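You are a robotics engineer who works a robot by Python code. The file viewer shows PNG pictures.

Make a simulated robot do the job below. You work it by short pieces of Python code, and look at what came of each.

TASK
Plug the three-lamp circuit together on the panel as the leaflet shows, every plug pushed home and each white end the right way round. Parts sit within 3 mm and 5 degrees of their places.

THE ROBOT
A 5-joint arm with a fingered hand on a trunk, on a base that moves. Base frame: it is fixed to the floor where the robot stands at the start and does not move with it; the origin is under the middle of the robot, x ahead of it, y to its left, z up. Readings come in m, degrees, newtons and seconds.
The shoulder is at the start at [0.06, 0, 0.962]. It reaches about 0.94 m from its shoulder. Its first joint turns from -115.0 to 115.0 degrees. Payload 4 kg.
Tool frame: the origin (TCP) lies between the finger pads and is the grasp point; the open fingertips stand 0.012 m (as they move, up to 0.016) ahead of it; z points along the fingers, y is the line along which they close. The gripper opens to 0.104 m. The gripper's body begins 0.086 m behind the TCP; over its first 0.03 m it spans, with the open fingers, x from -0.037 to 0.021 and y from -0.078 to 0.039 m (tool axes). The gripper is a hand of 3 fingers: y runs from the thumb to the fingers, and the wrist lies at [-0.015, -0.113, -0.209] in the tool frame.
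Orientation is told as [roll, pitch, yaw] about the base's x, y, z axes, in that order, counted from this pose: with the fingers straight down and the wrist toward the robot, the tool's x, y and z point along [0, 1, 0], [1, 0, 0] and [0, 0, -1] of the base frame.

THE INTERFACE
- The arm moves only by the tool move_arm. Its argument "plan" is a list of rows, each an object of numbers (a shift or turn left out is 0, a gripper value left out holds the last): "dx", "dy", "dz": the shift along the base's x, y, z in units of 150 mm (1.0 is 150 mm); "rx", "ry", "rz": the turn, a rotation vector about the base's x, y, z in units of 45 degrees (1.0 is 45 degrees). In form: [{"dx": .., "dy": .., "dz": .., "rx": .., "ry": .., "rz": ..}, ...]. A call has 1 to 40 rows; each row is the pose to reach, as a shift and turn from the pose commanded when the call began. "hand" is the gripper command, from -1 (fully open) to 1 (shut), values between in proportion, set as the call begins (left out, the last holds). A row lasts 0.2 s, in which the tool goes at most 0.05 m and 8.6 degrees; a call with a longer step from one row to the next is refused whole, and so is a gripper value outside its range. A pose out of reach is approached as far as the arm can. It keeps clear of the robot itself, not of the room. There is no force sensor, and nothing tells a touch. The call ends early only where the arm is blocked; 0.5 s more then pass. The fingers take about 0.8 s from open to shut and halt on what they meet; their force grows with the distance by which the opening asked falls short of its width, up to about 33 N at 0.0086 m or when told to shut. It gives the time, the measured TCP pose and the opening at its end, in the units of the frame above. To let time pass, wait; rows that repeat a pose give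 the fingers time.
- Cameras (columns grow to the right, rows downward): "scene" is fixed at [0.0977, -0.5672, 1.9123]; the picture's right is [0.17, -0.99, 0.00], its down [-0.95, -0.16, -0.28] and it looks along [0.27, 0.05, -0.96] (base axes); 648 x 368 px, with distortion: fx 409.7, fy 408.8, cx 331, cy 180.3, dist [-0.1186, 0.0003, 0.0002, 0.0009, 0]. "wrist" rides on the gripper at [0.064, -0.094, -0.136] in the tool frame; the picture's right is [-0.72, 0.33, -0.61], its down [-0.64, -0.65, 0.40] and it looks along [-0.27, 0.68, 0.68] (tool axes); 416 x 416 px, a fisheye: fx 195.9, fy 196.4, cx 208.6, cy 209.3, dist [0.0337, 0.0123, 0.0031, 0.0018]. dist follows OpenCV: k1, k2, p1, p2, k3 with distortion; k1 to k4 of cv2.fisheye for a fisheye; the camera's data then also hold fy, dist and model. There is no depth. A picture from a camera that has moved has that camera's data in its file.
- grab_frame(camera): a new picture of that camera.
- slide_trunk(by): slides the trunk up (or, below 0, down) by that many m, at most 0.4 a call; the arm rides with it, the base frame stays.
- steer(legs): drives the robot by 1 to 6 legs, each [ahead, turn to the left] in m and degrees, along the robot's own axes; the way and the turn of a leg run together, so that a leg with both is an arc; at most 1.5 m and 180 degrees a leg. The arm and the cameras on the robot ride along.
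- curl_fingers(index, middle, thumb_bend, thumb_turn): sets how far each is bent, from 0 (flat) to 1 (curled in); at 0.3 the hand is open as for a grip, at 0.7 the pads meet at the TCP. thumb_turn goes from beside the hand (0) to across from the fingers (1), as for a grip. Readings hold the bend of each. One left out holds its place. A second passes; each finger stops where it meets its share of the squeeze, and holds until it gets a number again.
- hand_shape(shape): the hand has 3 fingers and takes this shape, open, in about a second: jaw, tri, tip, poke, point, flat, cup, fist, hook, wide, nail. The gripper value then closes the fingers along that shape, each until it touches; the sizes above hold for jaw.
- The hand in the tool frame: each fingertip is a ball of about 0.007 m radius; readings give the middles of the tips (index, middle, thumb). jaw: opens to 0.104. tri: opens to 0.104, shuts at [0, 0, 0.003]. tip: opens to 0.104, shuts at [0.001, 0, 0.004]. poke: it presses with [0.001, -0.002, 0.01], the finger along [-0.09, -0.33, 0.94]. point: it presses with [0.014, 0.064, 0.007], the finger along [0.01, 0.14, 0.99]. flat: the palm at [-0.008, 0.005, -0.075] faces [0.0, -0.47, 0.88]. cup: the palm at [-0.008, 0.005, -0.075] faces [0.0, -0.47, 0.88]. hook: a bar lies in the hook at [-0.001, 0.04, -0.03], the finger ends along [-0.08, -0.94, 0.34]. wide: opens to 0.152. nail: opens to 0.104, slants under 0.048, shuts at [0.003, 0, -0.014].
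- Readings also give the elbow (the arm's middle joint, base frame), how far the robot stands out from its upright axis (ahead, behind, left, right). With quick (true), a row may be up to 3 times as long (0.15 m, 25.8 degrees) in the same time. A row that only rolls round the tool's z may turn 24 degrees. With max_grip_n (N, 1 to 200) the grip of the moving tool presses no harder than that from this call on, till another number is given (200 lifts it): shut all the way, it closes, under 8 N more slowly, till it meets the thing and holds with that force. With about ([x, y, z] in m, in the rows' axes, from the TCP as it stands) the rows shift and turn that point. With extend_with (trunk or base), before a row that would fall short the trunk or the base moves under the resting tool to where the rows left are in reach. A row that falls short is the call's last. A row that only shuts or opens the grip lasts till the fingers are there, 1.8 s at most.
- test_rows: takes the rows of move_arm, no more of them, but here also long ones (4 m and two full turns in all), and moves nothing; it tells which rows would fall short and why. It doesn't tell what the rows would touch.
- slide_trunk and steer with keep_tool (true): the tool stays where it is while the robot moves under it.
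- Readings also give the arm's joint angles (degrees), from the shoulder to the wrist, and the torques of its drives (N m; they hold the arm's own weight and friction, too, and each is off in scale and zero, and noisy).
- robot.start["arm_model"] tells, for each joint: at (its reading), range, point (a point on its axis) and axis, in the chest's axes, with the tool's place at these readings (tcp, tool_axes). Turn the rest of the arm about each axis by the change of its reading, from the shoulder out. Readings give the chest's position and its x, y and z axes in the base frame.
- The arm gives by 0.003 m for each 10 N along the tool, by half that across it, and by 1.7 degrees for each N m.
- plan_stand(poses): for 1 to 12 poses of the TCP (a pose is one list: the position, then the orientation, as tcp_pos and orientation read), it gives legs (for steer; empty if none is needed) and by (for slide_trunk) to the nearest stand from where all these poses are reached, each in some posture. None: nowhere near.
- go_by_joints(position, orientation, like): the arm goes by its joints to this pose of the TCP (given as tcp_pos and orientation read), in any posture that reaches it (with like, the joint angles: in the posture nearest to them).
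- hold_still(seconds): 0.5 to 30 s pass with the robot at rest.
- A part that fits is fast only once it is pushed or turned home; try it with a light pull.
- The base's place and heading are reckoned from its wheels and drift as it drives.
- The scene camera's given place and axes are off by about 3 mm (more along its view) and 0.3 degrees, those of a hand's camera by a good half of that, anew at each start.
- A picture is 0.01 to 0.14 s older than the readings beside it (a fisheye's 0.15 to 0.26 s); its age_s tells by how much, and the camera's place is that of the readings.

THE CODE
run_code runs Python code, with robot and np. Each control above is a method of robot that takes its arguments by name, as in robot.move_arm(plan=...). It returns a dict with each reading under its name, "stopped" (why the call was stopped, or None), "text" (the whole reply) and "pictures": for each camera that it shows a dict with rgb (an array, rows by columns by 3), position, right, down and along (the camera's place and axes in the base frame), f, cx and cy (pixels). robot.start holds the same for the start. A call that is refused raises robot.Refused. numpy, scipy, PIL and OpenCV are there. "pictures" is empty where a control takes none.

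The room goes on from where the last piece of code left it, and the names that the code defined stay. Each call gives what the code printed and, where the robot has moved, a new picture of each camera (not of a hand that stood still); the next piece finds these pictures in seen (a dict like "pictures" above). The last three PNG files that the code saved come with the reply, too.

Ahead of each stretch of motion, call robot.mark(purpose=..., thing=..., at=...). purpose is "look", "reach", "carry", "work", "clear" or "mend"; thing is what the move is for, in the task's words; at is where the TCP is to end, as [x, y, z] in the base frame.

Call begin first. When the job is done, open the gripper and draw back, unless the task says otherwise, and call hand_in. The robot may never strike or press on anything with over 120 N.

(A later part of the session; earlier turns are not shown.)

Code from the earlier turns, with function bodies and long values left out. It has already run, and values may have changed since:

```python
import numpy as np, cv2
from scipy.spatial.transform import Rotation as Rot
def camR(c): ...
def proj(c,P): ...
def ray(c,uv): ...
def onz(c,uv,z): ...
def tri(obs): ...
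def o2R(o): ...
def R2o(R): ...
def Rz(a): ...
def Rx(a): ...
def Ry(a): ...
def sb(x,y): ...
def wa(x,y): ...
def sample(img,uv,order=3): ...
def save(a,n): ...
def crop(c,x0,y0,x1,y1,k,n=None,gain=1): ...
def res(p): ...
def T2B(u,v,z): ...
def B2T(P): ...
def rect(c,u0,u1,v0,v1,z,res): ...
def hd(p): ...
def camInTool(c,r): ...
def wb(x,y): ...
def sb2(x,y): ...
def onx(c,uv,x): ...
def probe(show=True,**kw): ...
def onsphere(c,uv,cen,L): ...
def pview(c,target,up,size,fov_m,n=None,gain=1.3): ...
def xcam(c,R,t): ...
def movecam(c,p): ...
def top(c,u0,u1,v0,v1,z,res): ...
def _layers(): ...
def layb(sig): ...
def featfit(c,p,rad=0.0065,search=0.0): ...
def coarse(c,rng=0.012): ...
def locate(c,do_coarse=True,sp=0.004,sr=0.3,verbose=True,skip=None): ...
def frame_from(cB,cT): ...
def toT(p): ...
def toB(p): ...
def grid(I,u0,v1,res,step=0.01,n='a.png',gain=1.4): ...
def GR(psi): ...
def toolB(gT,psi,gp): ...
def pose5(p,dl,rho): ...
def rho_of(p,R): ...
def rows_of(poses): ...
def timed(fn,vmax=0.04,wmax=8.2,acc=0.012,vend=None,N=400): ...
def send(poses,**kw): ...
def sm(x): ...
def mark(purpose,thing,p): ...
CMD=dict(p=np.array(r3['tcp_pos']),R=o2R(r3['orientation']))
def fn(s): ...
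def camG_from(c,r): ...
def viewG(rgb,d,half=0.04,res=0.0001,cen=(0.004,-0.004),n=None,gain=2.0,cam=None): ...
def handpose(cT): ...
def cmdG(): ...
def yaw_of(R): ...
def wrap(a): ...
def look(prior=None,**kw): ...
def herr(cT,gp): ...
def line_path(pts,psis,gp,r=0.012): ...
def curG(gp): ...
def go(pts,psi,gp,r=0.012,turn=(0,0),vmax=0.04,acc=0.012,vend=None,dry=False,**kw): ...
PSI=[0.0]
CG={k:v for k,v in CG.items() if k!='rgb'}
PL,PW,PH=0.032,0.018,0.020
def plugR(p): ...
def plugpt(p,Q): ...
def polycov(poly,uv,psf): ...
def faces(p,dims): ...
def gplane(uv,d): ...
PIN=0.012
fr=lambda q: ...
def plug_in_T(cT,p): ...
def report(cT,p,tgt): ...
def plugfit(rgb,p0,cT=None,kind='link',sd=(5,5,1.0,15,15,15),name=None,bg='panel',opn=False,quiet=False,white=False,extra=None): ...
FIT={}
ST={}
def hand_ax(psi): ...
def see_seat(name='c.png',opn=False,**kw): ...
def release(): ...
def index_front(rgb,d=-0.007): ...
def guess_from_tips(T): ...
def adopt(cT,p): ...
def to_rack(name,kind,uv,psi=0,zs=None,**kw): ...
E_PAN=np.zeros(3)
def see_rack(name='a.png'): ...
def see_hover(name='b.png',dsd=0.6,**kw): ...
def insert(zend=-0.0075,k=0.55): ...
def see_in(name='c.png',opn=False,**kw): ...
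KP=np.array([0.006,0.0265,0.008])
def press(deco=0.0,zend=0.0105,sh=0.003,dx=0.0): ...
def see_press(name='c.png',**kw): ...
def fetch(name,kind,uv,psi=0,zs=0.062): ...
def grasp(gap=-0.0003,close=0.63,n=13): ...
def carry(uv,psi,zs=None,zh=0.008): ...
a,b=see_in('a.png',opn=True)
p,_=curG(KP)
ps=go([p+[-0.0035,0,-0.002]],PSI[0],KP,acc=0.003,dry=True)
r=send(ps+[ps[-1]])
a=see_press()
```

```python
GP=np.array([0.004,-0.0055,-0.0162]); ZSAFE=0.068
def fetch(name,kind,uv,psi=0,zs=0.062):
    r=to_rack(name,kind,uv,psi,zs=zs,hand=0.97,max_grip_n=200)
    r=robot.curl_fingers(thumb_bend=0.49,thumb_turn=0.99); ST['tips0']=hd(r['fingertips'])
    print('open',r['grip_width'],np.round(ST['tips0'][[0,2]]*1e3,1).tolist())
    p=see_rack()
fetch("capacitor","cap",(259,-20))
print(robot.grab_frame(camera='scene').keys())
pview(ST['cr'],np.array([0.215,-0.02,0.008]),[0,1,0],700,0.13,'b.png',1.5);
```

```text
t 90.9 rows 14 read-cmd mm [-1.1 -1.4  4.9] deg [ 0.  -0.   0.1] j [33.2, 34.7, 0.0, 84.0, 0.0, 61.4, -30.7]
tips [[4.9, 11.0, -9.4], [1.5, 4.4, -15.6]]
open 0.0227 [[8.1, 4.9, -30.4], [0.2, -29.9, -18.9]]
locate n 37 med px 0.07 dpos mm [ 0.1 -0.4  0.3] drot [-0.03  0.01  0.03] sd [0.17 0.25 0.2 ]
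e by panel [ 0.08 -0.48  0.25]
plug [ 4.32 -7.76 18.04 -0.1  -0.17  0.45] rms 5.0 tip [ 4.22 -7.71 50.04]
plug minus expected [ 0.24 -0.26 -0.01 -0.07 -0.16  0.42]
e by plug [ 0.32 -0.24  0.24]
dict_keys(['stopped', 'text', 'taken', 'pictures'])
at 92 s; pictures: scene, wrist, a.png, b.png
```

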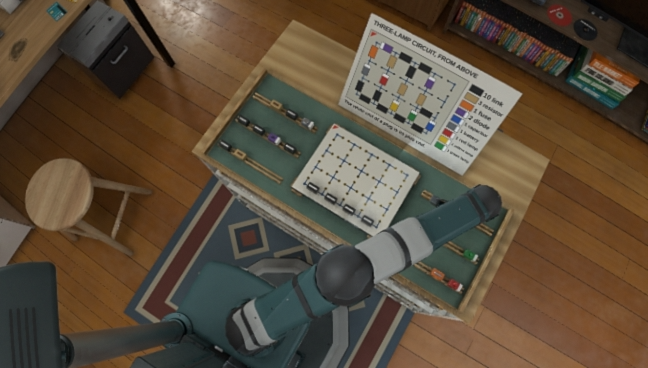

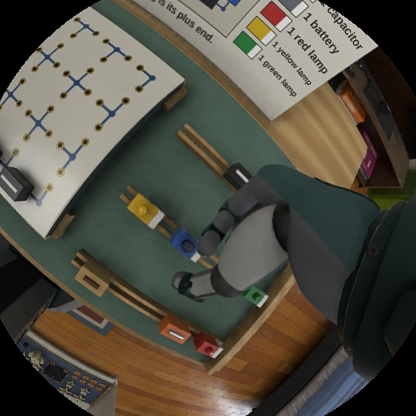

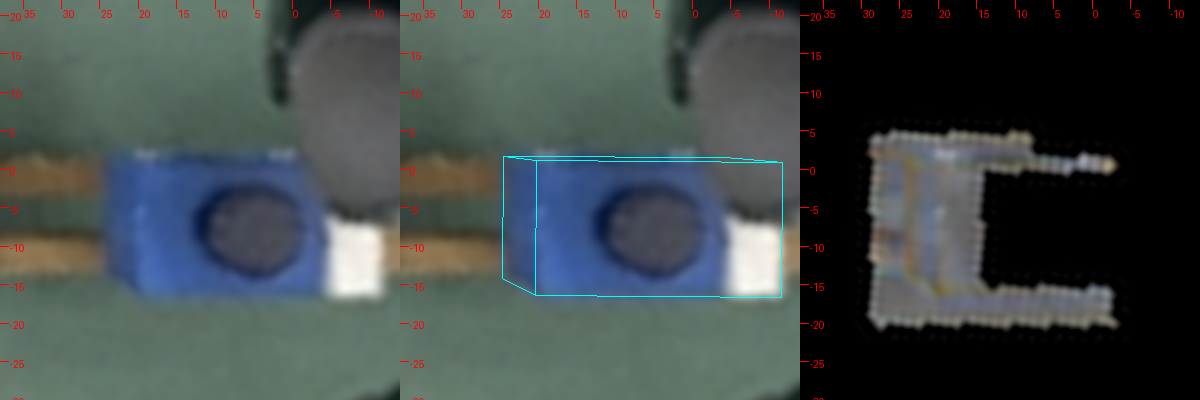

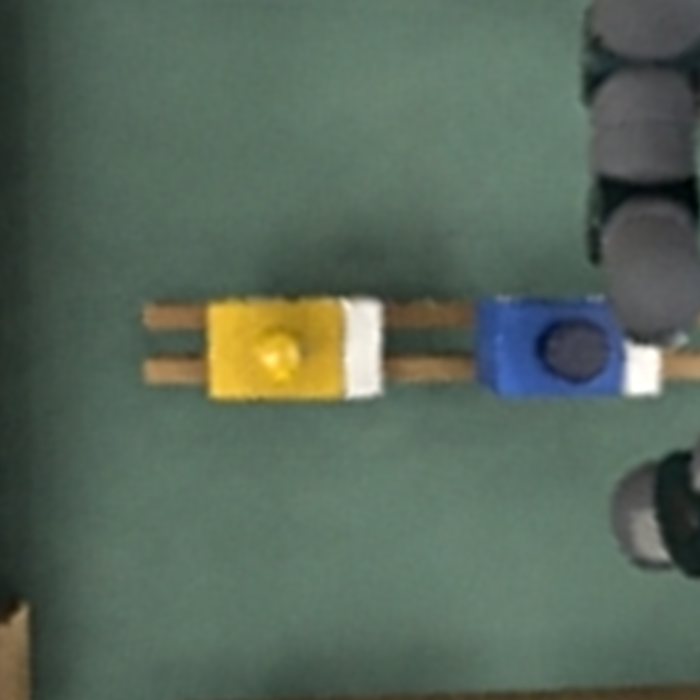

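```python
mark("mend","capacitor (fingers back to the pinch)",CMD['p'])
r=send([(CMD['p'],CMD['R'])]*3,hand=0.9); print(r['bend'],r['grip_width'],np.round(hd(r['fingertips'])*1e3,1).tolist())
W=robot.grab_frame(camera='wrist')['pictures']['wrist']
viewG(W['rgb'],-0.009,half=0.04,res=0.00013,cen=(0.005,0.005),gain=2,n='b.png');
```

```text
t 94.3 rows 3 read-cmd mm [-1.1 -1.3  4.6] deg [ 0.  -0.   0.1] j [33.2, 34.7, 0.0, 84.0, 0.0, 61.3, -30.7]
[0.75, 0.93, 0.5, 1.0] 0.0042 [[2.4, 15.7, -5.6], [-8.5, 24.9, -40.1], [2.2, 1.0, -18.4]]
at 94 s; pictures: scene, wrist, b.png
```

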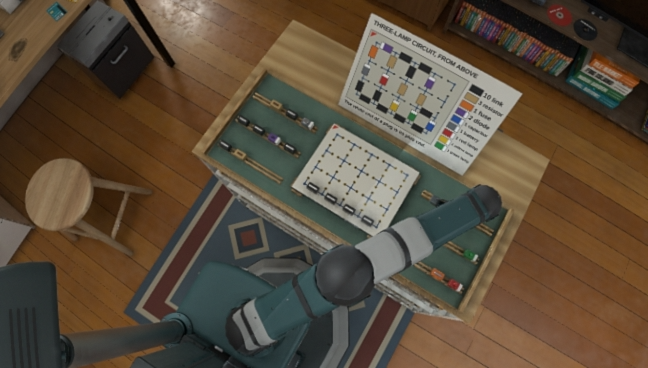

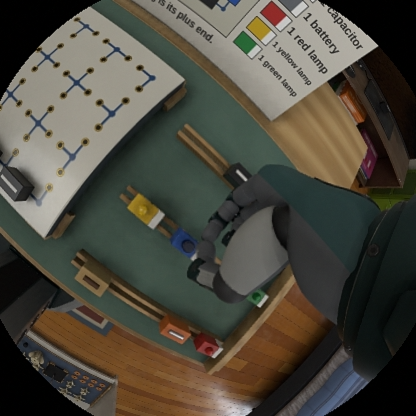

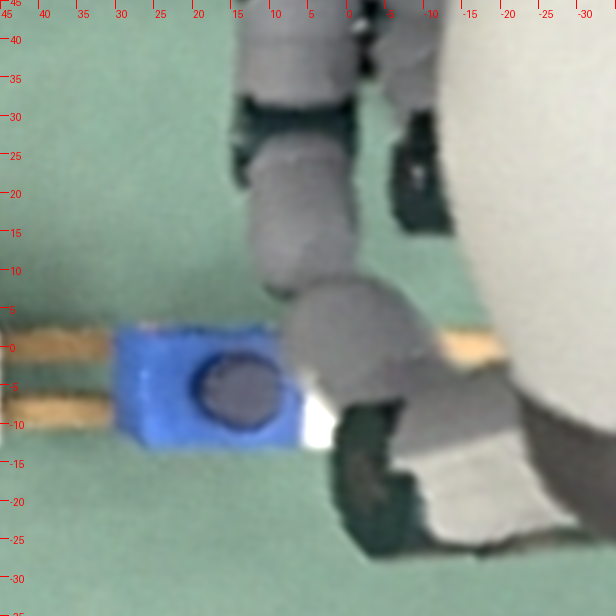

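```python
r=send([(CMD['p']-[0,0,0.003],CMD['R'])],hand=0.97); print(r['grip_width'],np.round(hd(r['fingertips'])[[0,2]]*1e3,1).tolist())
r=robot.curl_fingers(thumb_bend=0.49,thumb_turn=0.99); print(r['clock'],r['grip_width'],np.round(hd(r['fingertips'])[[0,2]]*1e3,1).tolist())
p=see_rack()
```

```text
t 95.0 rows 1 read-cmd mm [-0.4 -1.1  4.7] deg [ 0.  -0.   0.1] j [33.2, 34.9, 0.0, 84.2, 0.0, 60.9, -30.7]
0.0001 [[4.1, 11.6, -6.8], [2.7, 2.8, -15.4]]
95.9 0.0221 [[8.8, 6.0, -30.2], [1.6, -28.8, -18.2]]
locate n 35 med px 0.06 dpos mm [ 0.1 -0.4  0.2] drot [-0.03  0.01  0.03] sd [0.18 0.26 0.21]
e by panel [ 0.09 -0.41  0.16]
plug [ 4.23 -7.58 14.94 -0.04 -0.11  0.31] rms 4.1 tip [ 4.17 -7.55 46.94]
plug minus expected [ 0.14 -0.01 -0.01 -0.01 -0.1   0.28]
e by plug [ 0.23 -0.42  0.14]
at 96 s; pictures: scene, wrist, a.png
```

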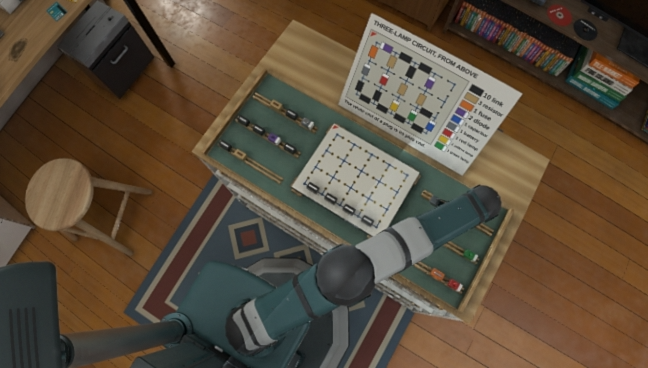

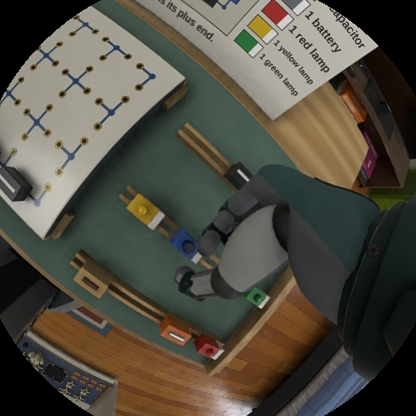

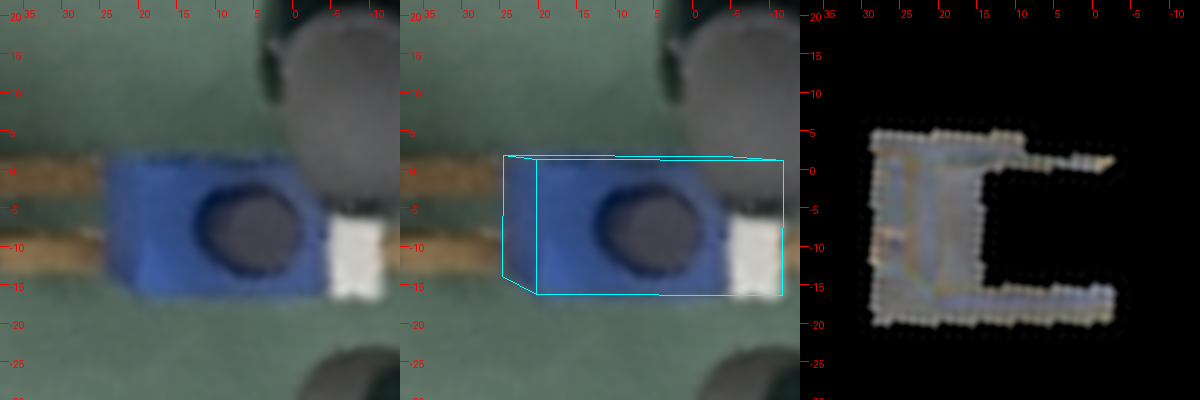

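```python
r=send([(CMD['p'],CMD['R'])]*2,hand=0.88); print(r['grip_width'],np.round(hd(r['fingertips'])[[0,2]]*1e3,1).tolist())
r=send([(CMD['p'],CMD['R'])],hand=0.97,max_grip_n=3); print(r['grip_width'],np.round(hd(r['fingertips'])[[0,2]]*1e3,1).tolist())
r=robot.curl_fingers(thumb_bend=0.49,thumb_turn=0.99); print(r['clock'],r['grip_width'],np.round(hd(r['fingertips'])[[0,2]]*1e3,1).tolist())
p=see_rack()
viewG(ST['Wr']['rgb'],-0.009,half=0.04,res=0.00013,cen=(0.005,-0.005),gain=2,n='b.png');
```

```text
t 97.9 rows 2 read-cmd mm [-0.4 -1.1  4.8] deg [ 0.  -0.   0.1] j [33.2, 34.9, 0.0, 84.2, 0.0, 60.9, -30.7]
0.0049 [[3.8, 15.5, -5.0], [2.8, 2.2, -18.2]]
t 98.8 rows 1 read-cmd mm [-0.4 -1.1  4.8] deg [ 0.  -0.   0.1] j [33.2, 34.9, 0.0, 84.2, 0.0, 60.9, -30.7]
0.0001 [[3.8, 12.0, -7.3], [2.4, 2.2, -16.2]]
100.1 0.0029 [[3.8, 10.3, -9.2], [5.2, -5.5, -15.3]]
locate n 35 med px 0.06 dpos mm [ 0.1 -0.3  0.1] drot [-0.04  0.01  0.03] sd [0.18 0.26 0.21]
e by panel [ 0.09 -0.41  0.12]
plug [ 4.12 -7.52 14.88 -0.06 -0.05  0.04] rms 4.1 tip [ 4.09 -7.49 46.88]
plug minus expected [ 0.04  0.06 -0.04 -0.02 -0.04  0.01]
e by plug [ 0.12 -0.48  0.08]
at 100 s; pictures: scene, wrist, a.png, b.png
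```

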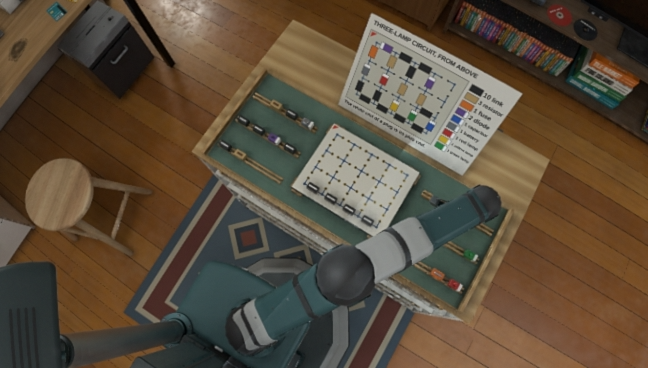

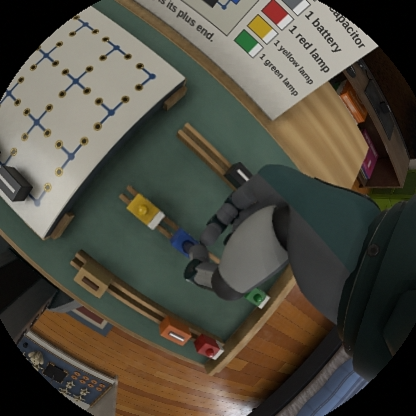

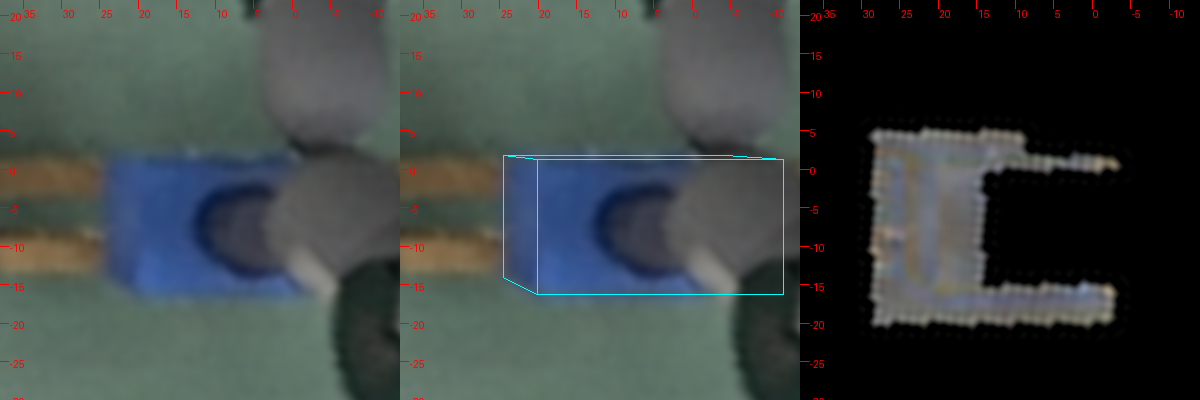

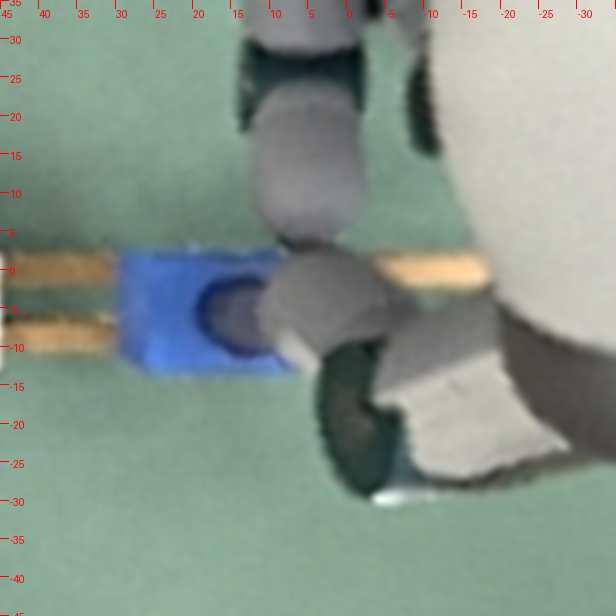

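```python
mark("reach","capacitor",toolB(ST['srcC'],0,GP)[0])
r=send([(CMD['p']-[0,0,z],CMD['R']) for z in(0.001,0.003,0.005,0.007)],max_grip_n=13); print(r['grip_width'],np.round(hd(r['fingertips'])[[0,2]]*1e3,1).tolist())
W=robot.grab_frame(camera='wrist')['pictures']['wrist']
viewG(W['rgb'],-0.009,half=0.04,res=0.00013,cen=(0.005,-0.005),gain=2,n='b.png');
```

```text
t 101.4 rows 4 read-cmd mm [ 0.5 -0.3  4.9] deg [-0.  -0.   0.2] j [33.2, 35.6, 0.0, 84.3, 0.0, 60.1, -30.7]
0.0247 [[3.8, 10.3, -9.2], [4.1, -28.1, -17.8]]
at 101 s; pictures: scene, wrist, b.png
```

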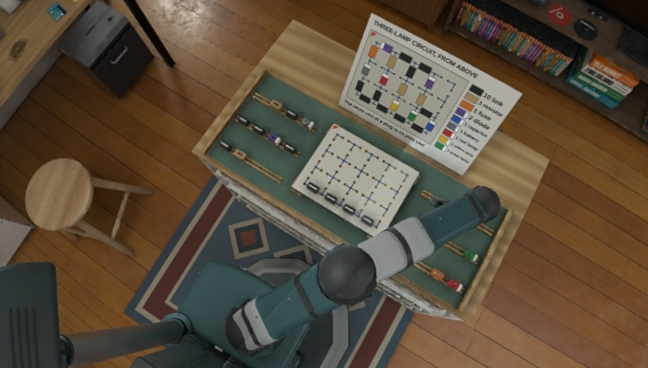

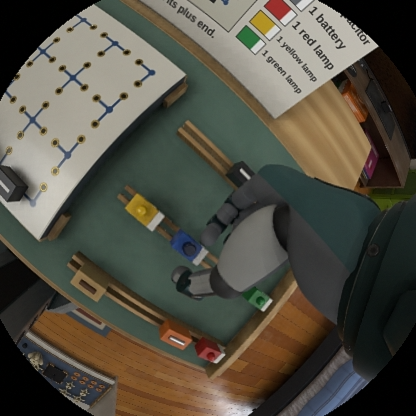

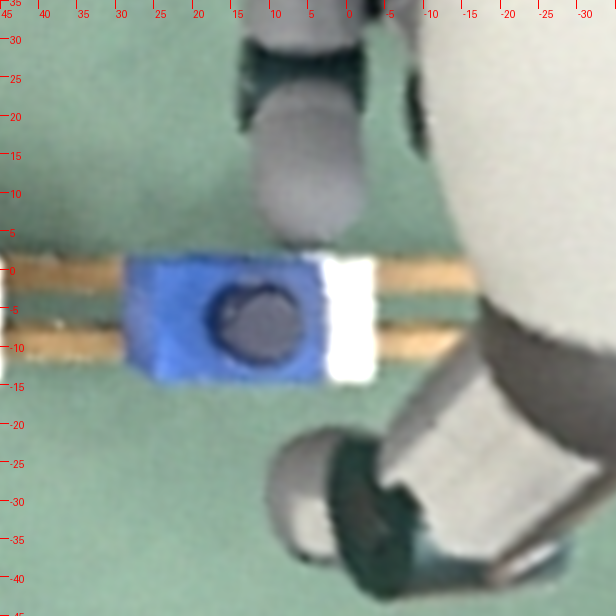

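```python
r=grasp(close=0.625,n=12)
PEXP=np.array([6.0,-3.2,-13.8,8.0,-1.5,1.5])
if r['grip_width']<0.019:
    r=carry((114,-57),90); ST['dexp']=-13.8
    p=see_hover()
```

```text
t 102.6 rows 4 read-cmd mm [ 2.1 -2.6  3.2] deg [-0.  -0.   0.2] j [33.5, 37.0, 0.0, 86.4, 0.0, 56.6, -31.0]
down [[3.8, 10.3, -9.2], [3.3, -29.7, -19.9]]
grip 0.019 [[4.3, 12.2, -9.1], [4.8, -21.5, -11.7]]
plug [  5.73  -7.32 -15.26  -4.3   -4.89   1.74] rms 5.6 tip [ 2.96 -4.96 16.54]
at 104 s; pictures: scene, wrist
```

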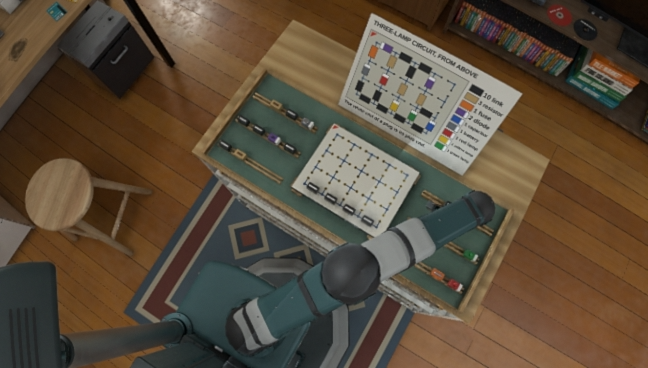

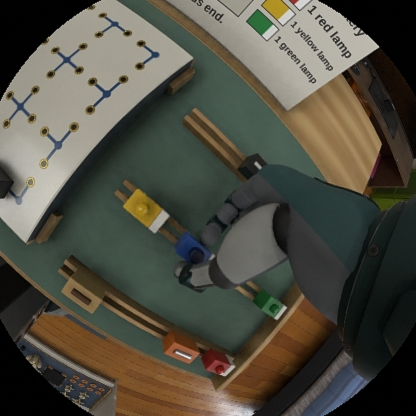

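```python
Wg=robot.grab_frame(camera='wrist')['pictures']['wrist']
p=plugfit(Wg['rgb'],[4.2,-5.5,-15.5,0,0,0],kind='cap',bg='rail',sd=(5,5,0.7,10,10,10),name='a.png')
p=plugfit(ST['Wg']['rgb'],[4.2,-5.5,-15.5,0,0,0],kind='cap',bg='rail',sd=(5,5,0.7,10,10,10),name='b.png')
```

```text
plug [  5.72  -7.3  -15.23  -4.26  -4.97   1.6 ] rms 5.4 tip [ 2.92 -4.97 16.56]
plug [  5.72  -7.32 -15.25  -4.31  -4.88   1.75] rms 5.6 tip [ 2.96 -4.96 16.54]
at 104 s; pictures: a.png, b.png
```

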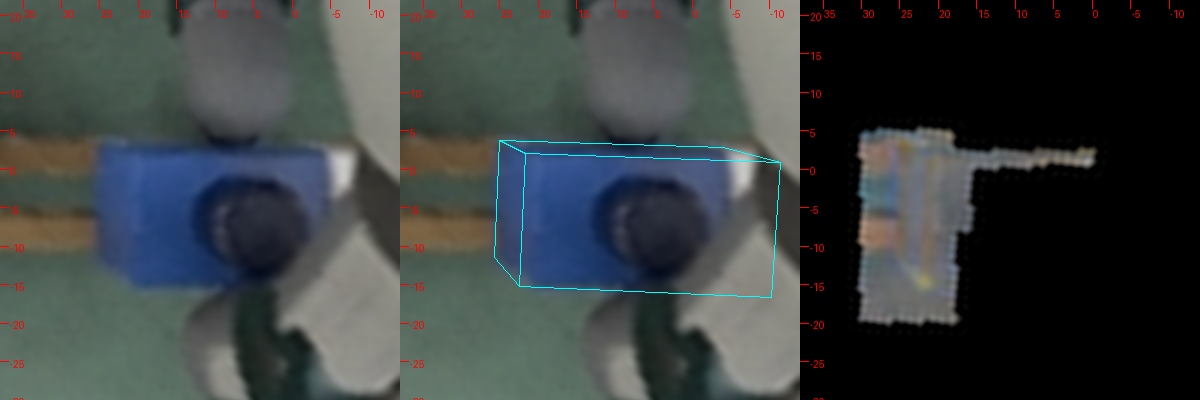

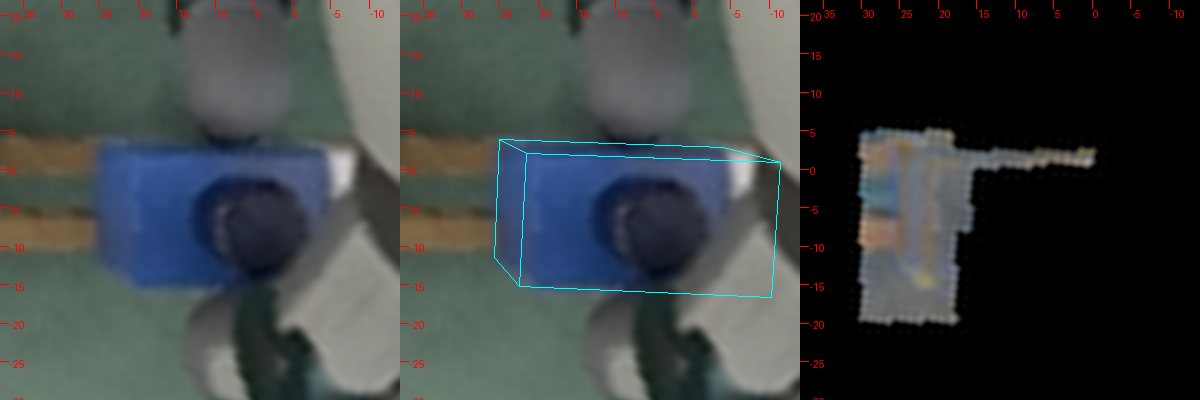

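```python
def carry(uv,psi,zs=None,zh=0.008,wait=1):
    ST['tgt']=np.array([uv[0]*1e-3,uv[1]*1e-3,0]); ST['psi1']=psi; zs=zs or ZSAFE
    gt=plugpt(PEXP,[0,0,PH+PIN]); p,_=curG(gt); t=ST['tgt']-E_PAN+[0,0,zh]; z=zs-0.032
    mark("carry",ST['name'],toolB(t,psi,gt)[0]); ps1=psi+PEXP[5]
    ps=go([[p[0],p[1],z],[t[0],t[1],z],t],ps1,gt,r=[0.022,0.014],turn=(0.03,0.012),vend=lambda rem,m:0.003+0.7*m,dry=True)
    r=send([(CMD['p'],CMD['R'])]*wait+ps+[ps[-1]]); PSI[0]=ps1
    ST['tips']=hd(r['fingertips']); print('carry',r['grip_width'],np.round(ST['tips'][[0,2]]*1e3,1).tolist(),r['joint torques']); ST['tq']=np.array(r['joint torques'])
    return r
r=carry((114,-57),90,wait=2); ST['dexp']=-13.8
p=see_hover()
```

```text
t 108.2 rows 20 read-cmd mm [-0.1 -0.5  3.2] deg [ 0.4  -0.09  0.1 ] j [12.6, 15.1, 0.0, 114.8, 0.0, 49.7, -101.6]
carry 0.0182 [[4.4, 11.2, -9.4], [5.6, -21.5, -11.5]] [0.21, -13.2, -0.07, -5.57, -0.05, 0.01, 0.08]
locate n 29 med px 0.06 dpos mm [-2.8  0.2 -1.1] drot [ 0.35 -0.06 -0.01] sd [0.17 0.19 0.2 ]
guess [  7.   -5.  -13.8   3.7  -1.    1. ]
plug [ -1.25  -4.41 -13.83 -21.63   9.83 -26.5 ] rms 4.1 tip [ 6.6   5.68 15.5 ]
top [-6.04  7.52 39.08] tip [-15.89  -0.41   9.68] yaw 118.42 tilt [-17.9 -14.3]
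e [-2.59  1.31 -0.69] dyaw -28.42
at 108 s; pictures: scene, wrist, b.png
```

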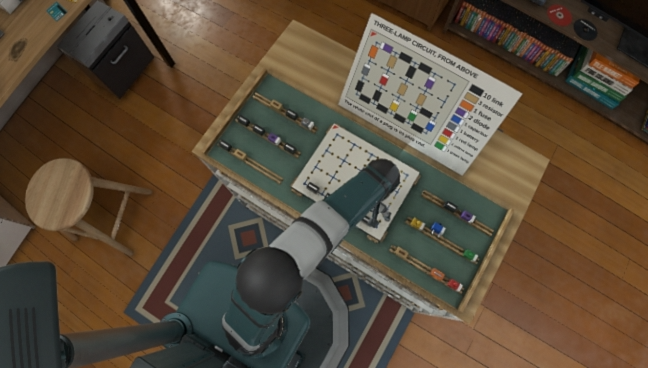

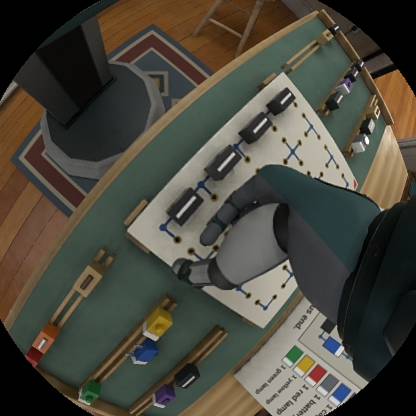

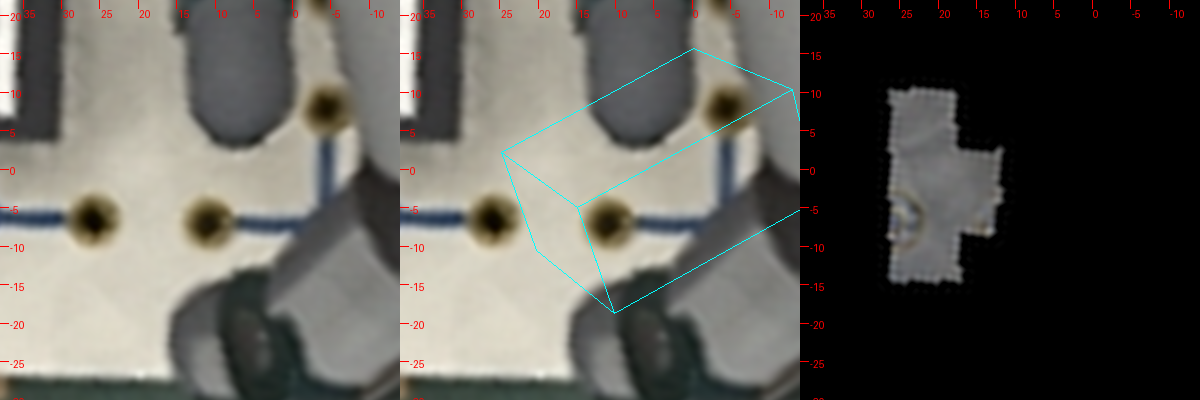

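```python
def to_rack(name,kind,uv,psi=0,zs=0.062,purpose="reach",**kw):
    ST.clear(); ST.update(name=name,kind=kind,src=np.array([uv[0]*1e-3,uv[1]*1e-3,0.008]),psi0=psi)
    p,_=curG(GP)
    t=ST['src']+hand_ax(psi)[1]*0.0025
    hov=t+[0,0,0.030]
    mark(purpose,name,toolB(t,psi,GP)[0])
    ps=go([[p[0],p[1],max(zs,p[2]+0.022)],[t[0],t[1],zs],hov],psi,GP,r=[0.012,0.015],turn=(0.015,0.008),dry=True)
    r=send(ps+[ps[-1]],**kw); PSI[0]=psi
    ST['tips0']=hd(r['fingertips']); print('tips',r['grip_width'],np.round(ST['tips0'][[0,2]]*1e3,1).tolist())
    return r
mark("mend","capacitor",toolB([0.259,-0.02,0.008],0,GP)[0])
r=robot.curl_fingers(thumb_bend=0.49)
r=to_rack("capacitor","cap",(259,-20),purpose="mend")
p=see_rack()
```

```text
t 112.7 rows 16 read-cmd mm [0.6 1.3 4.4] deg [ 0.2  -0.08  0.16] j [33.2, 35.1, 0.0, 84.2, 0.0, 60.6, -30.7]
tips 0.0312 [[4.4, 11.2, -9.4], [1.0, -33.7, -20.8]]
locate n 35 med px 0.06 dpos mm [ 0.4 -0.2  1.3] drot [0.01 0.03 0.06] sd [0.18 0.26 0.21]
e by panel [ 0.37 -0.16  1.3 ]
plug [-2.8  -7.53 15.15  0.31 -0.28  0.08] rms 17.1 tip [-2.95 -7.7  47.15]
plug minus expected [-7.16  0.32  0.05  0.31 -0.25  0.03]
e by plug [-6.8  -0.47  1.35]
at 113 s; pictures: scene, wrist, a.png
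```

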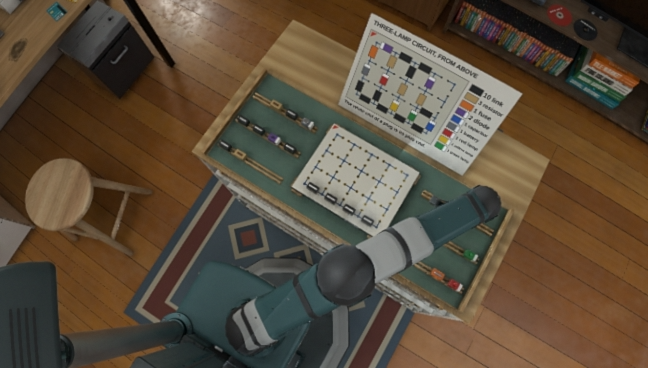

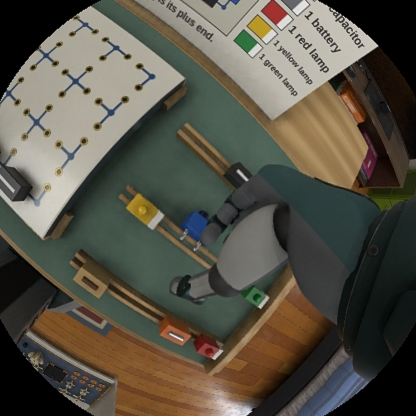

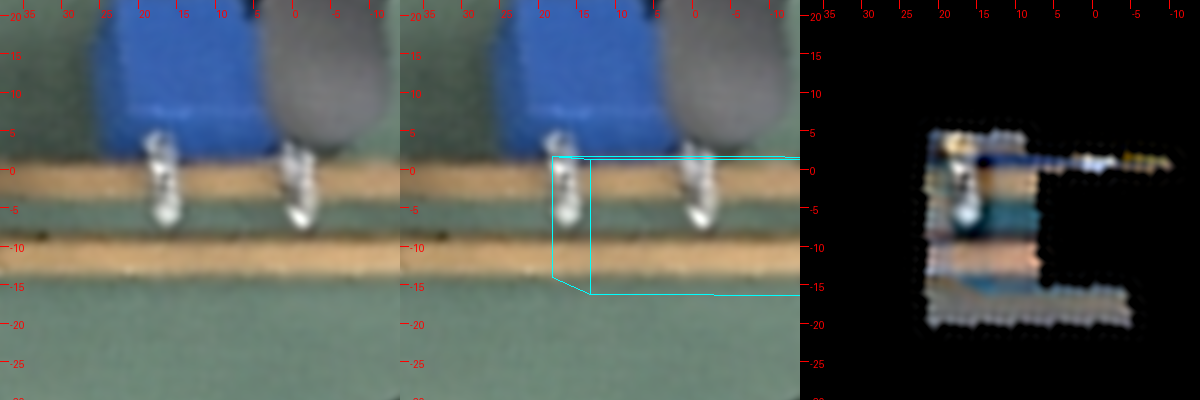

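```python
Wf=ST['Wr']; cf=ST['cr']
rgb=np.mean([robot.grab_frame(camera='wrist')['pictures']['wrist']['rgb'].astype(float) for _ in range(4)],0); cf=dict(cf,rgb=rgb)
cprev=locate(xcam(dict(CG,rgb=W['rgb']),np.eye(3),np.zeros(3))) if False else None
grid(top(cf,0.22,0.30,-0.045,0.035,-0.008,0.00008),0.22,0.035,0.00008,0.005,n='a.png',gain=1.8)
print(cf['position'])
import glob; print(sorted(glob.glob('*'))[-30:])
```

```text
[ 0.1992 -0.0058  0.1889]
['a.png', 'b.png', 'c.png', 'lib.py', 'lib2.py', 'lib3.py', 'lib4.py', 'lib5.py', 'lib6.py', 'lib7.py', 'lib8.py', 'lib9.py', 'now.json', 'pics', 'printed.txt']
at 113 s; pictures: a.png
```

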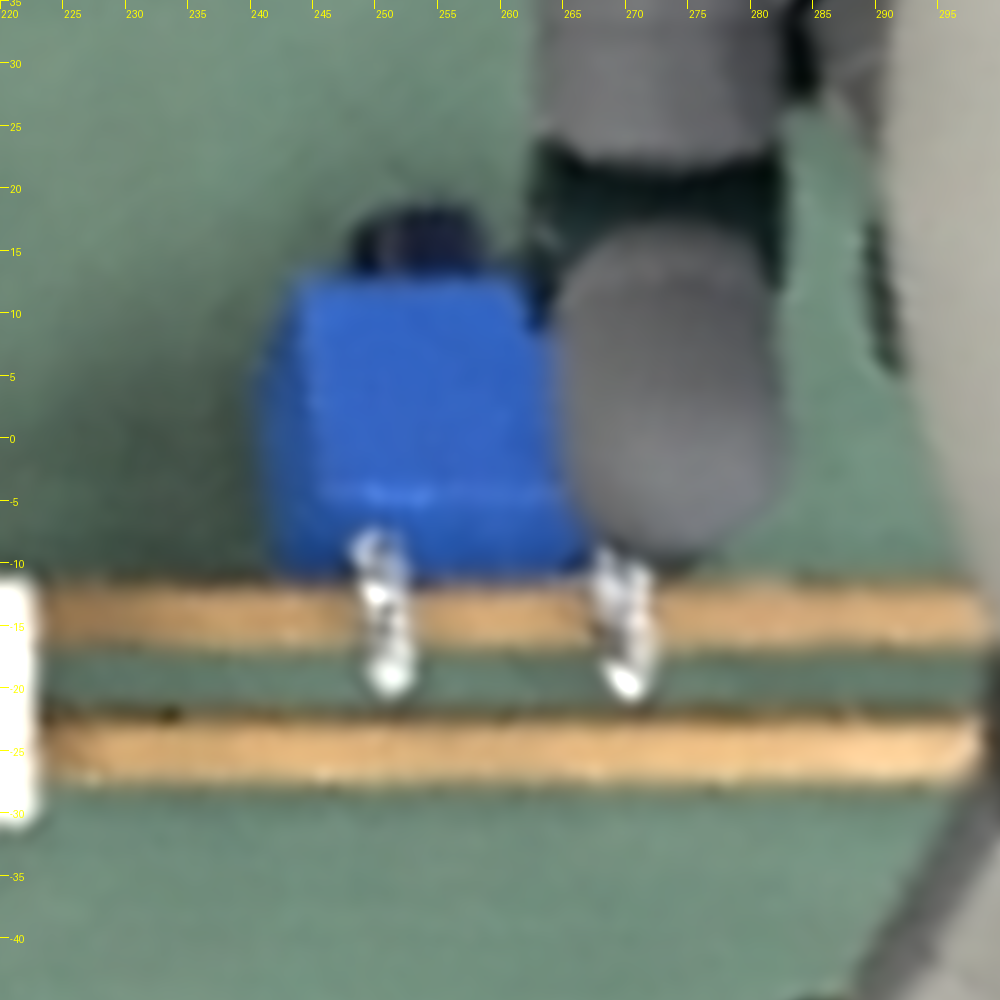

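```python
GP=np.array([0.004,-0.0063,-0.0162])
def tipstr(r): return np.round(hd(r['fingertips'])[[0,2]]*1e3,1).tolist()
def grasp(gap=0.0,close=0.67,n=12):
    t=ST['srcC']-[0,0,0.0003]; X,Hh=hand_ax(ST['psi0'])
    r=go([t+Hh*0.002+[0,0,0.014],t+Hh*0.0015+[0,0,0.003],t+Hh*gap],PSI[0],GP,r=[0.008,0.002],vend=lambda rem,m:0.003+0.7*rem,max_grip_n=n)
    T0=hd(r['fingertips']); print('down',tipstr(r))
    r=robot.curl_fingers(thumb_bend=close); print('grip',r['grip_width'],tipstr(r),r['bend'])
    ok=lambda r:r['grip_width']<=0.0179 and np.linalg.norm(hd(r['fingertips'])[0]-T0[0])>0.0015
    if not ok(r):
        r=robot.hold_still(seconds=0.5); print('grip+',r['grip_width'],tipstr(r),r['bend'])
    ST['tips_grip']=hd(r['fingertips'])
    Wg=robot.grab_frame(camera='wrist')['pictures']['wrist']; ST['Wg']=Wg
    ST['pg']=plugfit(Wg['rgb'],[4.2,-5,-15.5,0,0,0],kind=ST['kind'],bg='rail',sd=(5,5,0.7,5,1.5,5),white=ST.get('white',False),name='c.png')
    return ok(r)
r=to_rack("green lamp","lamp",(367,-20),zs=0.045)
p=see_rack()
if FIT['rms']<9: print(grasp())
```

```text
t 114.5 rows 8 read-cmd mm [0.4 0.  2.1] deg [-0.1 -0.   0.1] j [41.8, 46.5, 0.0, 64.4, 0.0, 69.1, -39.3]
tips 0.0312 [[4.4, 11.2, -9.4], [1.0, -33.7, -20.8]]
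locate n 8 med px 0.09 dpos mm [-0.6 -0.1  1.4] drot [-0.08  0.01 -0.06] sd [0.56 0.72 0.58]
plug [ 3.24 -8.36 13.77  0.24  0.46  0.68] rms 5.4 tip [ 3.49 -8.49 45.77]
plug minus expected [-0.76  0.44 -0.03  0.24  0.46  0.68]
e by plug [-0.76 -0.44 -0.03]
t 115.5 rows 4 read-cmd mm [ 1.4 -0.2  4.1] deg [-0.1 -0.   0.1] j [42.1, 48.1, 0.0, 66.5, 0.0, 65.3, -39.6]
down [[4.4, 11.2, -9.4], [1.0, -33.7, -20.8]]
grip 0.0186 [[3.9, 12.4, -8.0], [0.0, -21.5, -9.5]] [0.76, 0.97, 0.66, 1.0]
grip+ 0.0187 [[3.9, 12.4, -8.0], [0.0, -21.5, -9.5]] [0.76, 0.97, 0.67, 1.0]
plug [  5.72  -4.73 -15.21   0.37   1.24   1.02] rms 4.2 tip [ 6.41 -4.93 16.79]
False
at 117 s; pictures: scene, wrist, a.png, c.png
```

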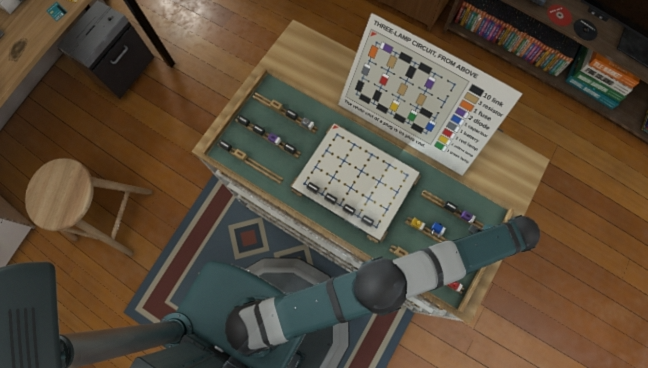

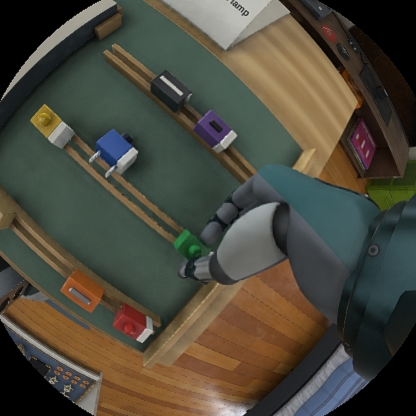

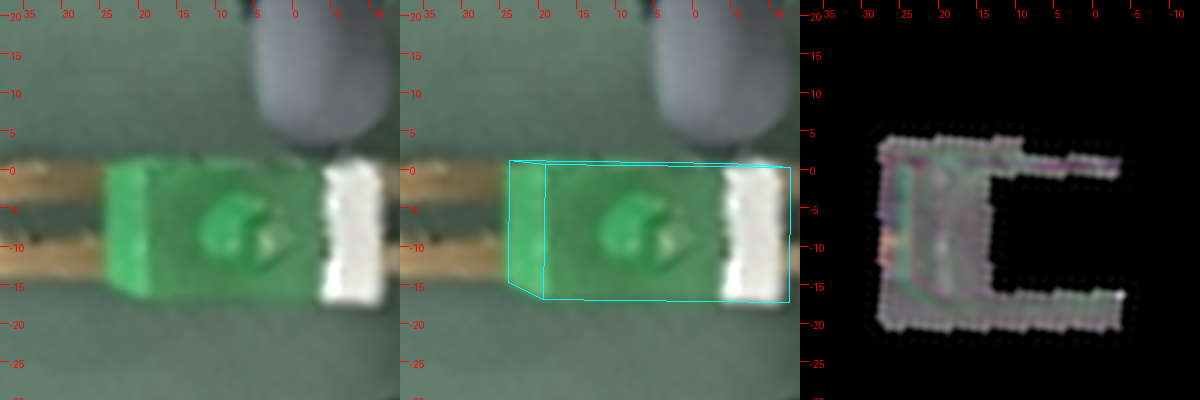

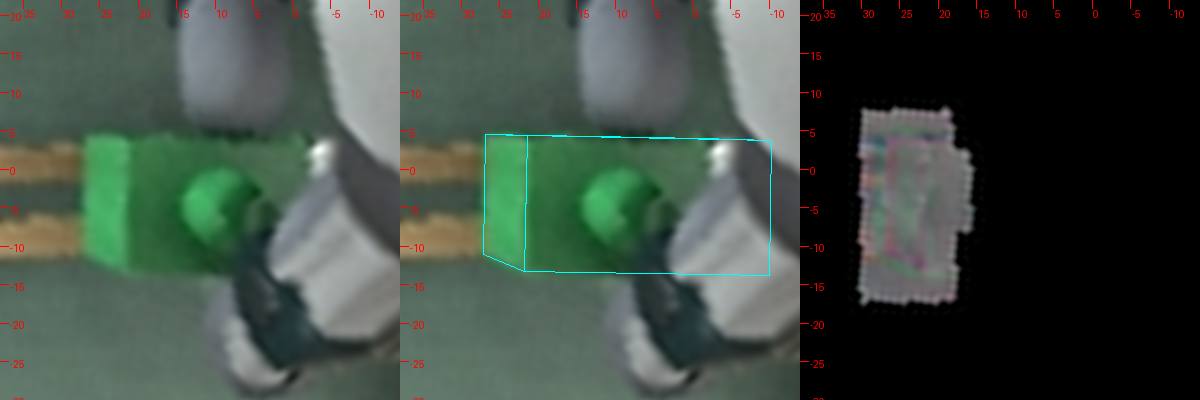

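```python
def lift_check(dz=0.007):
    p,_=curG(GP); X,Hh=hand_ax(ST['psi0'])
    mark("carry",ST['name'],toolB(p+[0,0,0.05],PSI[0],GP)[0])
    ps=[toolB(p-Hh*0.001*k+[0,0,dz*k],PSI[0],GP) for k in(0.4,1,1)]
    r=send(ps); print('lift',r['grip_width'],tipstr(r),r['bend'])
    Wg=robot.grab_frame(camera='wrist')['pictures']['wrist']; g0=guess_from_tips(hd(r['fingertips'])); g0[2]=-14; g0[3]=3
    ST['pl']=plugfit(Wg['rgb'],g0,kind=ST['kind'],bg='rail',sd=(5,5,1.5,8,2,8),white=ST.get('white',False),name='c.png',wide=2.25)
    return r
r=lift_check()
```

```text
t 117.9 rows 3 read-cmd mm [0.9 0.  4.2] deg [ 0.1  -0.08 -0.04] j [42.1, 47.3, 0.0, 66.7, 0.0, 65.8, -39.6]
lift 0.0176 [[3.1, 13.6, -6.0], [1.5, -19.0, -8.2]] [0.75, 0.97, 0.67, 1.0]
plug [  5.98  -3.54 -13.91   3.46   1.25   1.32] rms 5.7 tip [ 6.7  -5.46 18.03]
at 118 s; pictures: scene, wrist, c.png
```

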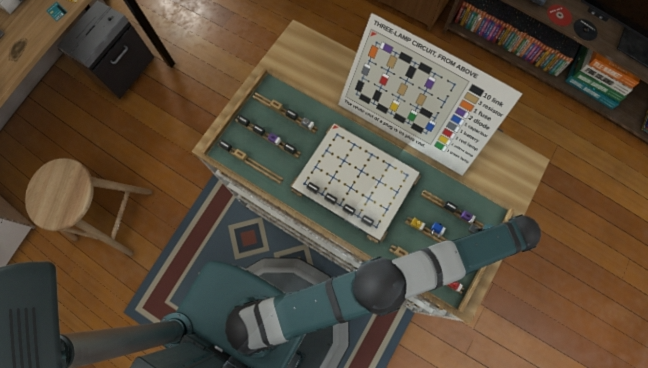

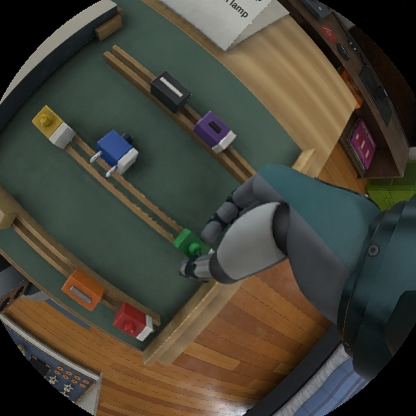

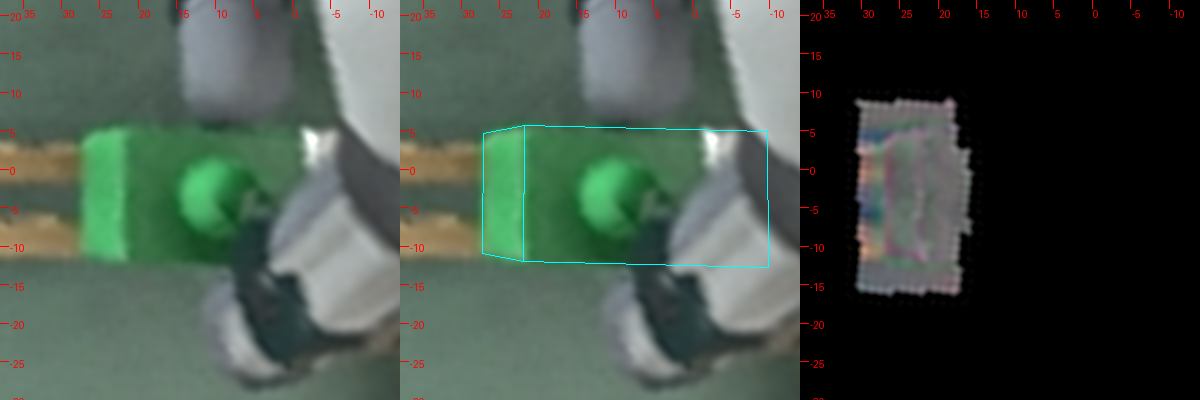

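```python
def see_hover(name='b.png',dsd=0.6,**kw):
    W,c,cT=look(do_coarse=True); ST['Wh']=W; ST['ch']=cT
    g0=guess_from_tips(ST['tips']); g0[2]=ST.get('dexp',g0[2]); g0[5]=1.0; g0[0]=6.5; print('guess',np.round(g0,1))
    p=plugfit(W['rgb'],g0,cT,kind=ST['kind'],sd=(8,8,dsd,20,3,10),name=name,white=ST.get('white',False),wide=2.25,**kw)
    adopt(cT,p); print('e',np.round(ST['e']*1e3,2),'dyaw %.2f'%ST['dyaw'])
    return p
PEXP=np.array([6.2,-3.2,-13.6,6.0,0,1.5])
r=carry((57,-57),90,wait=0); ST['dexp']=-13.6
p=see_hover()
```

```text
t 121.7 rows 18 read-cmd mm [-1.4  0.3  4.2] deg [0.08 0.   0.06] j [5.0, 14.4, 0.0, 115.6, 0.0, 49.9, -94.0]
carry 0.0171 [[2.8, 14.1, -4.8], [0.9, -17.8, -7.4]] [-0.29, -13.55, -0.24, -5.31, -0.03, 0.0, 0.08]
locate n 31 med px 0.06 dpos mm [-2.6  1.   1.6] drot [0.2  0.   0.17] sd [0.25 0.19 0.16]
guess [  6.5  -1.7 -13.6   4.7  -1.    1. ]
plug [  7.83  -2.14 -13.46   7.22  -3.07   0.99] rms 6.0 tip [ 6.15 -6.17 18.24]
top [-7.13 -0.16 41.44] tip [-3.15  1.74  9.75] yaw 90.66 tilt [7.1 3.4]
e [-2.77  1.66  1.76] dyaw -0.66
at 122 s; pictures: scene, wrist, b.png
```

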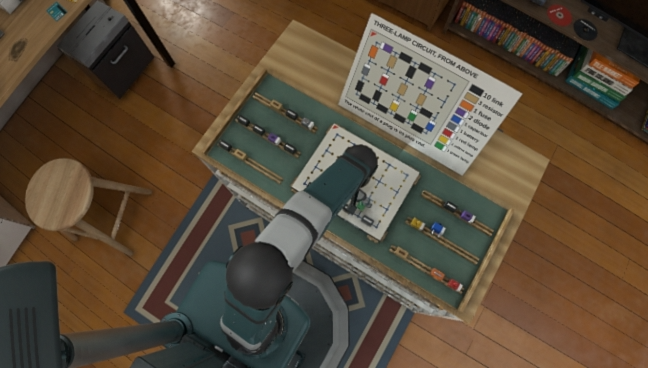

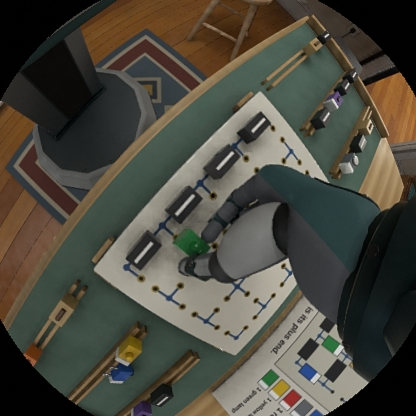

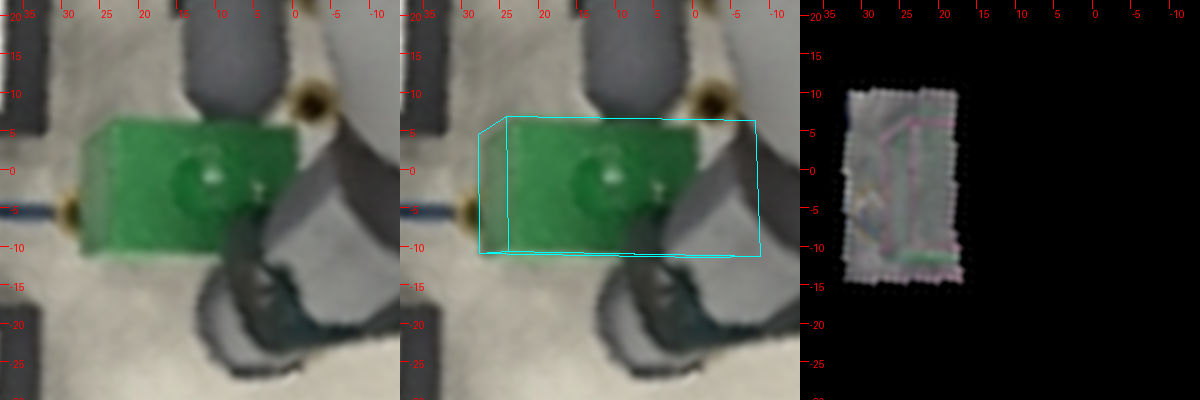

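```python
def tweak():
    p,_=curG(ST['gt']); c=ST['tgt']-ST['e']-p
    ST['e'][0]+=np.clip(c[0]*0.4,-0.0008,0.0008); ST['e'][1]+=0.0005+np.clip(c[1]*0.25,-0.0005,0.0005)
    ST['e'][2]=np.clip(ST['e'][2],0,0.0015)
def see_in(name='c.png',opn=False,**kw):
    W,c,cT=look(do_coarse=True); ST['Ws']=W; ST['cs']=cT
    R,t=handpose(cT); g=R.T@(ST['tgt']+[0,0,0.0265]-t)*1e3; rv=np.degrees(Rot.from_matrix(R.T@GR(ST['psi1'])).as_rotvec())
    p=plugfit(W['rgb'],np.r_[g,rv],cT,kind=ST['kind'],sd=(8,8,2,15,15,15),name=name,opn=opn,white=ST.get('white',False),wide=2.25,**kw)
    a,b,y=report(cT,p,ST['tgt']); ee=herr(cT,ST['gt']); print('hand e',np.round(ee[0]*1e3,2),np.round(ee[1],2))
    ST['top']=a-ST['tgt']
    return a-ST['tgt'],b-ST['tgt']
tweak(); r=insert(zend=-0.008); a,b=see_in()
```

```text
t 123.2 rows 7 read-cmd mm [-0.8 -0.1  4.9] deg [0.24 0.1  0.15] j [5.6, 16.0, 0.0, 116.4, 0.0, 47.4, -94.0]
insert 0.0174 [[4.3, 12.9, -7.3], [-0.5, -19.0, -9.7]] dtq [ 1.2  4.2  0.1  3.2  0.   0.2 -0.1]
locate n 30 med px 0.10 dpos mm [-3.1  1.4  3.1] drot [ 0.22 -0.02  0.19] sd [0.22 0.18 0.16]
plug [  6.86  -3.27 -13.46   3.12  -0.06   0.76] rms 4.7 tip [ 6.84 -5.01 18.49]
top [-1.91  0.53 25.54] tip [-0.15  0.71 -6.41] yaw 90.26 tilt [3.1 0.3]
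hand e [-3.18  2.12  3.34] [ 0.22 -0.02  0.19]
at 123 s; pictures: scene, wrist, c.png
```

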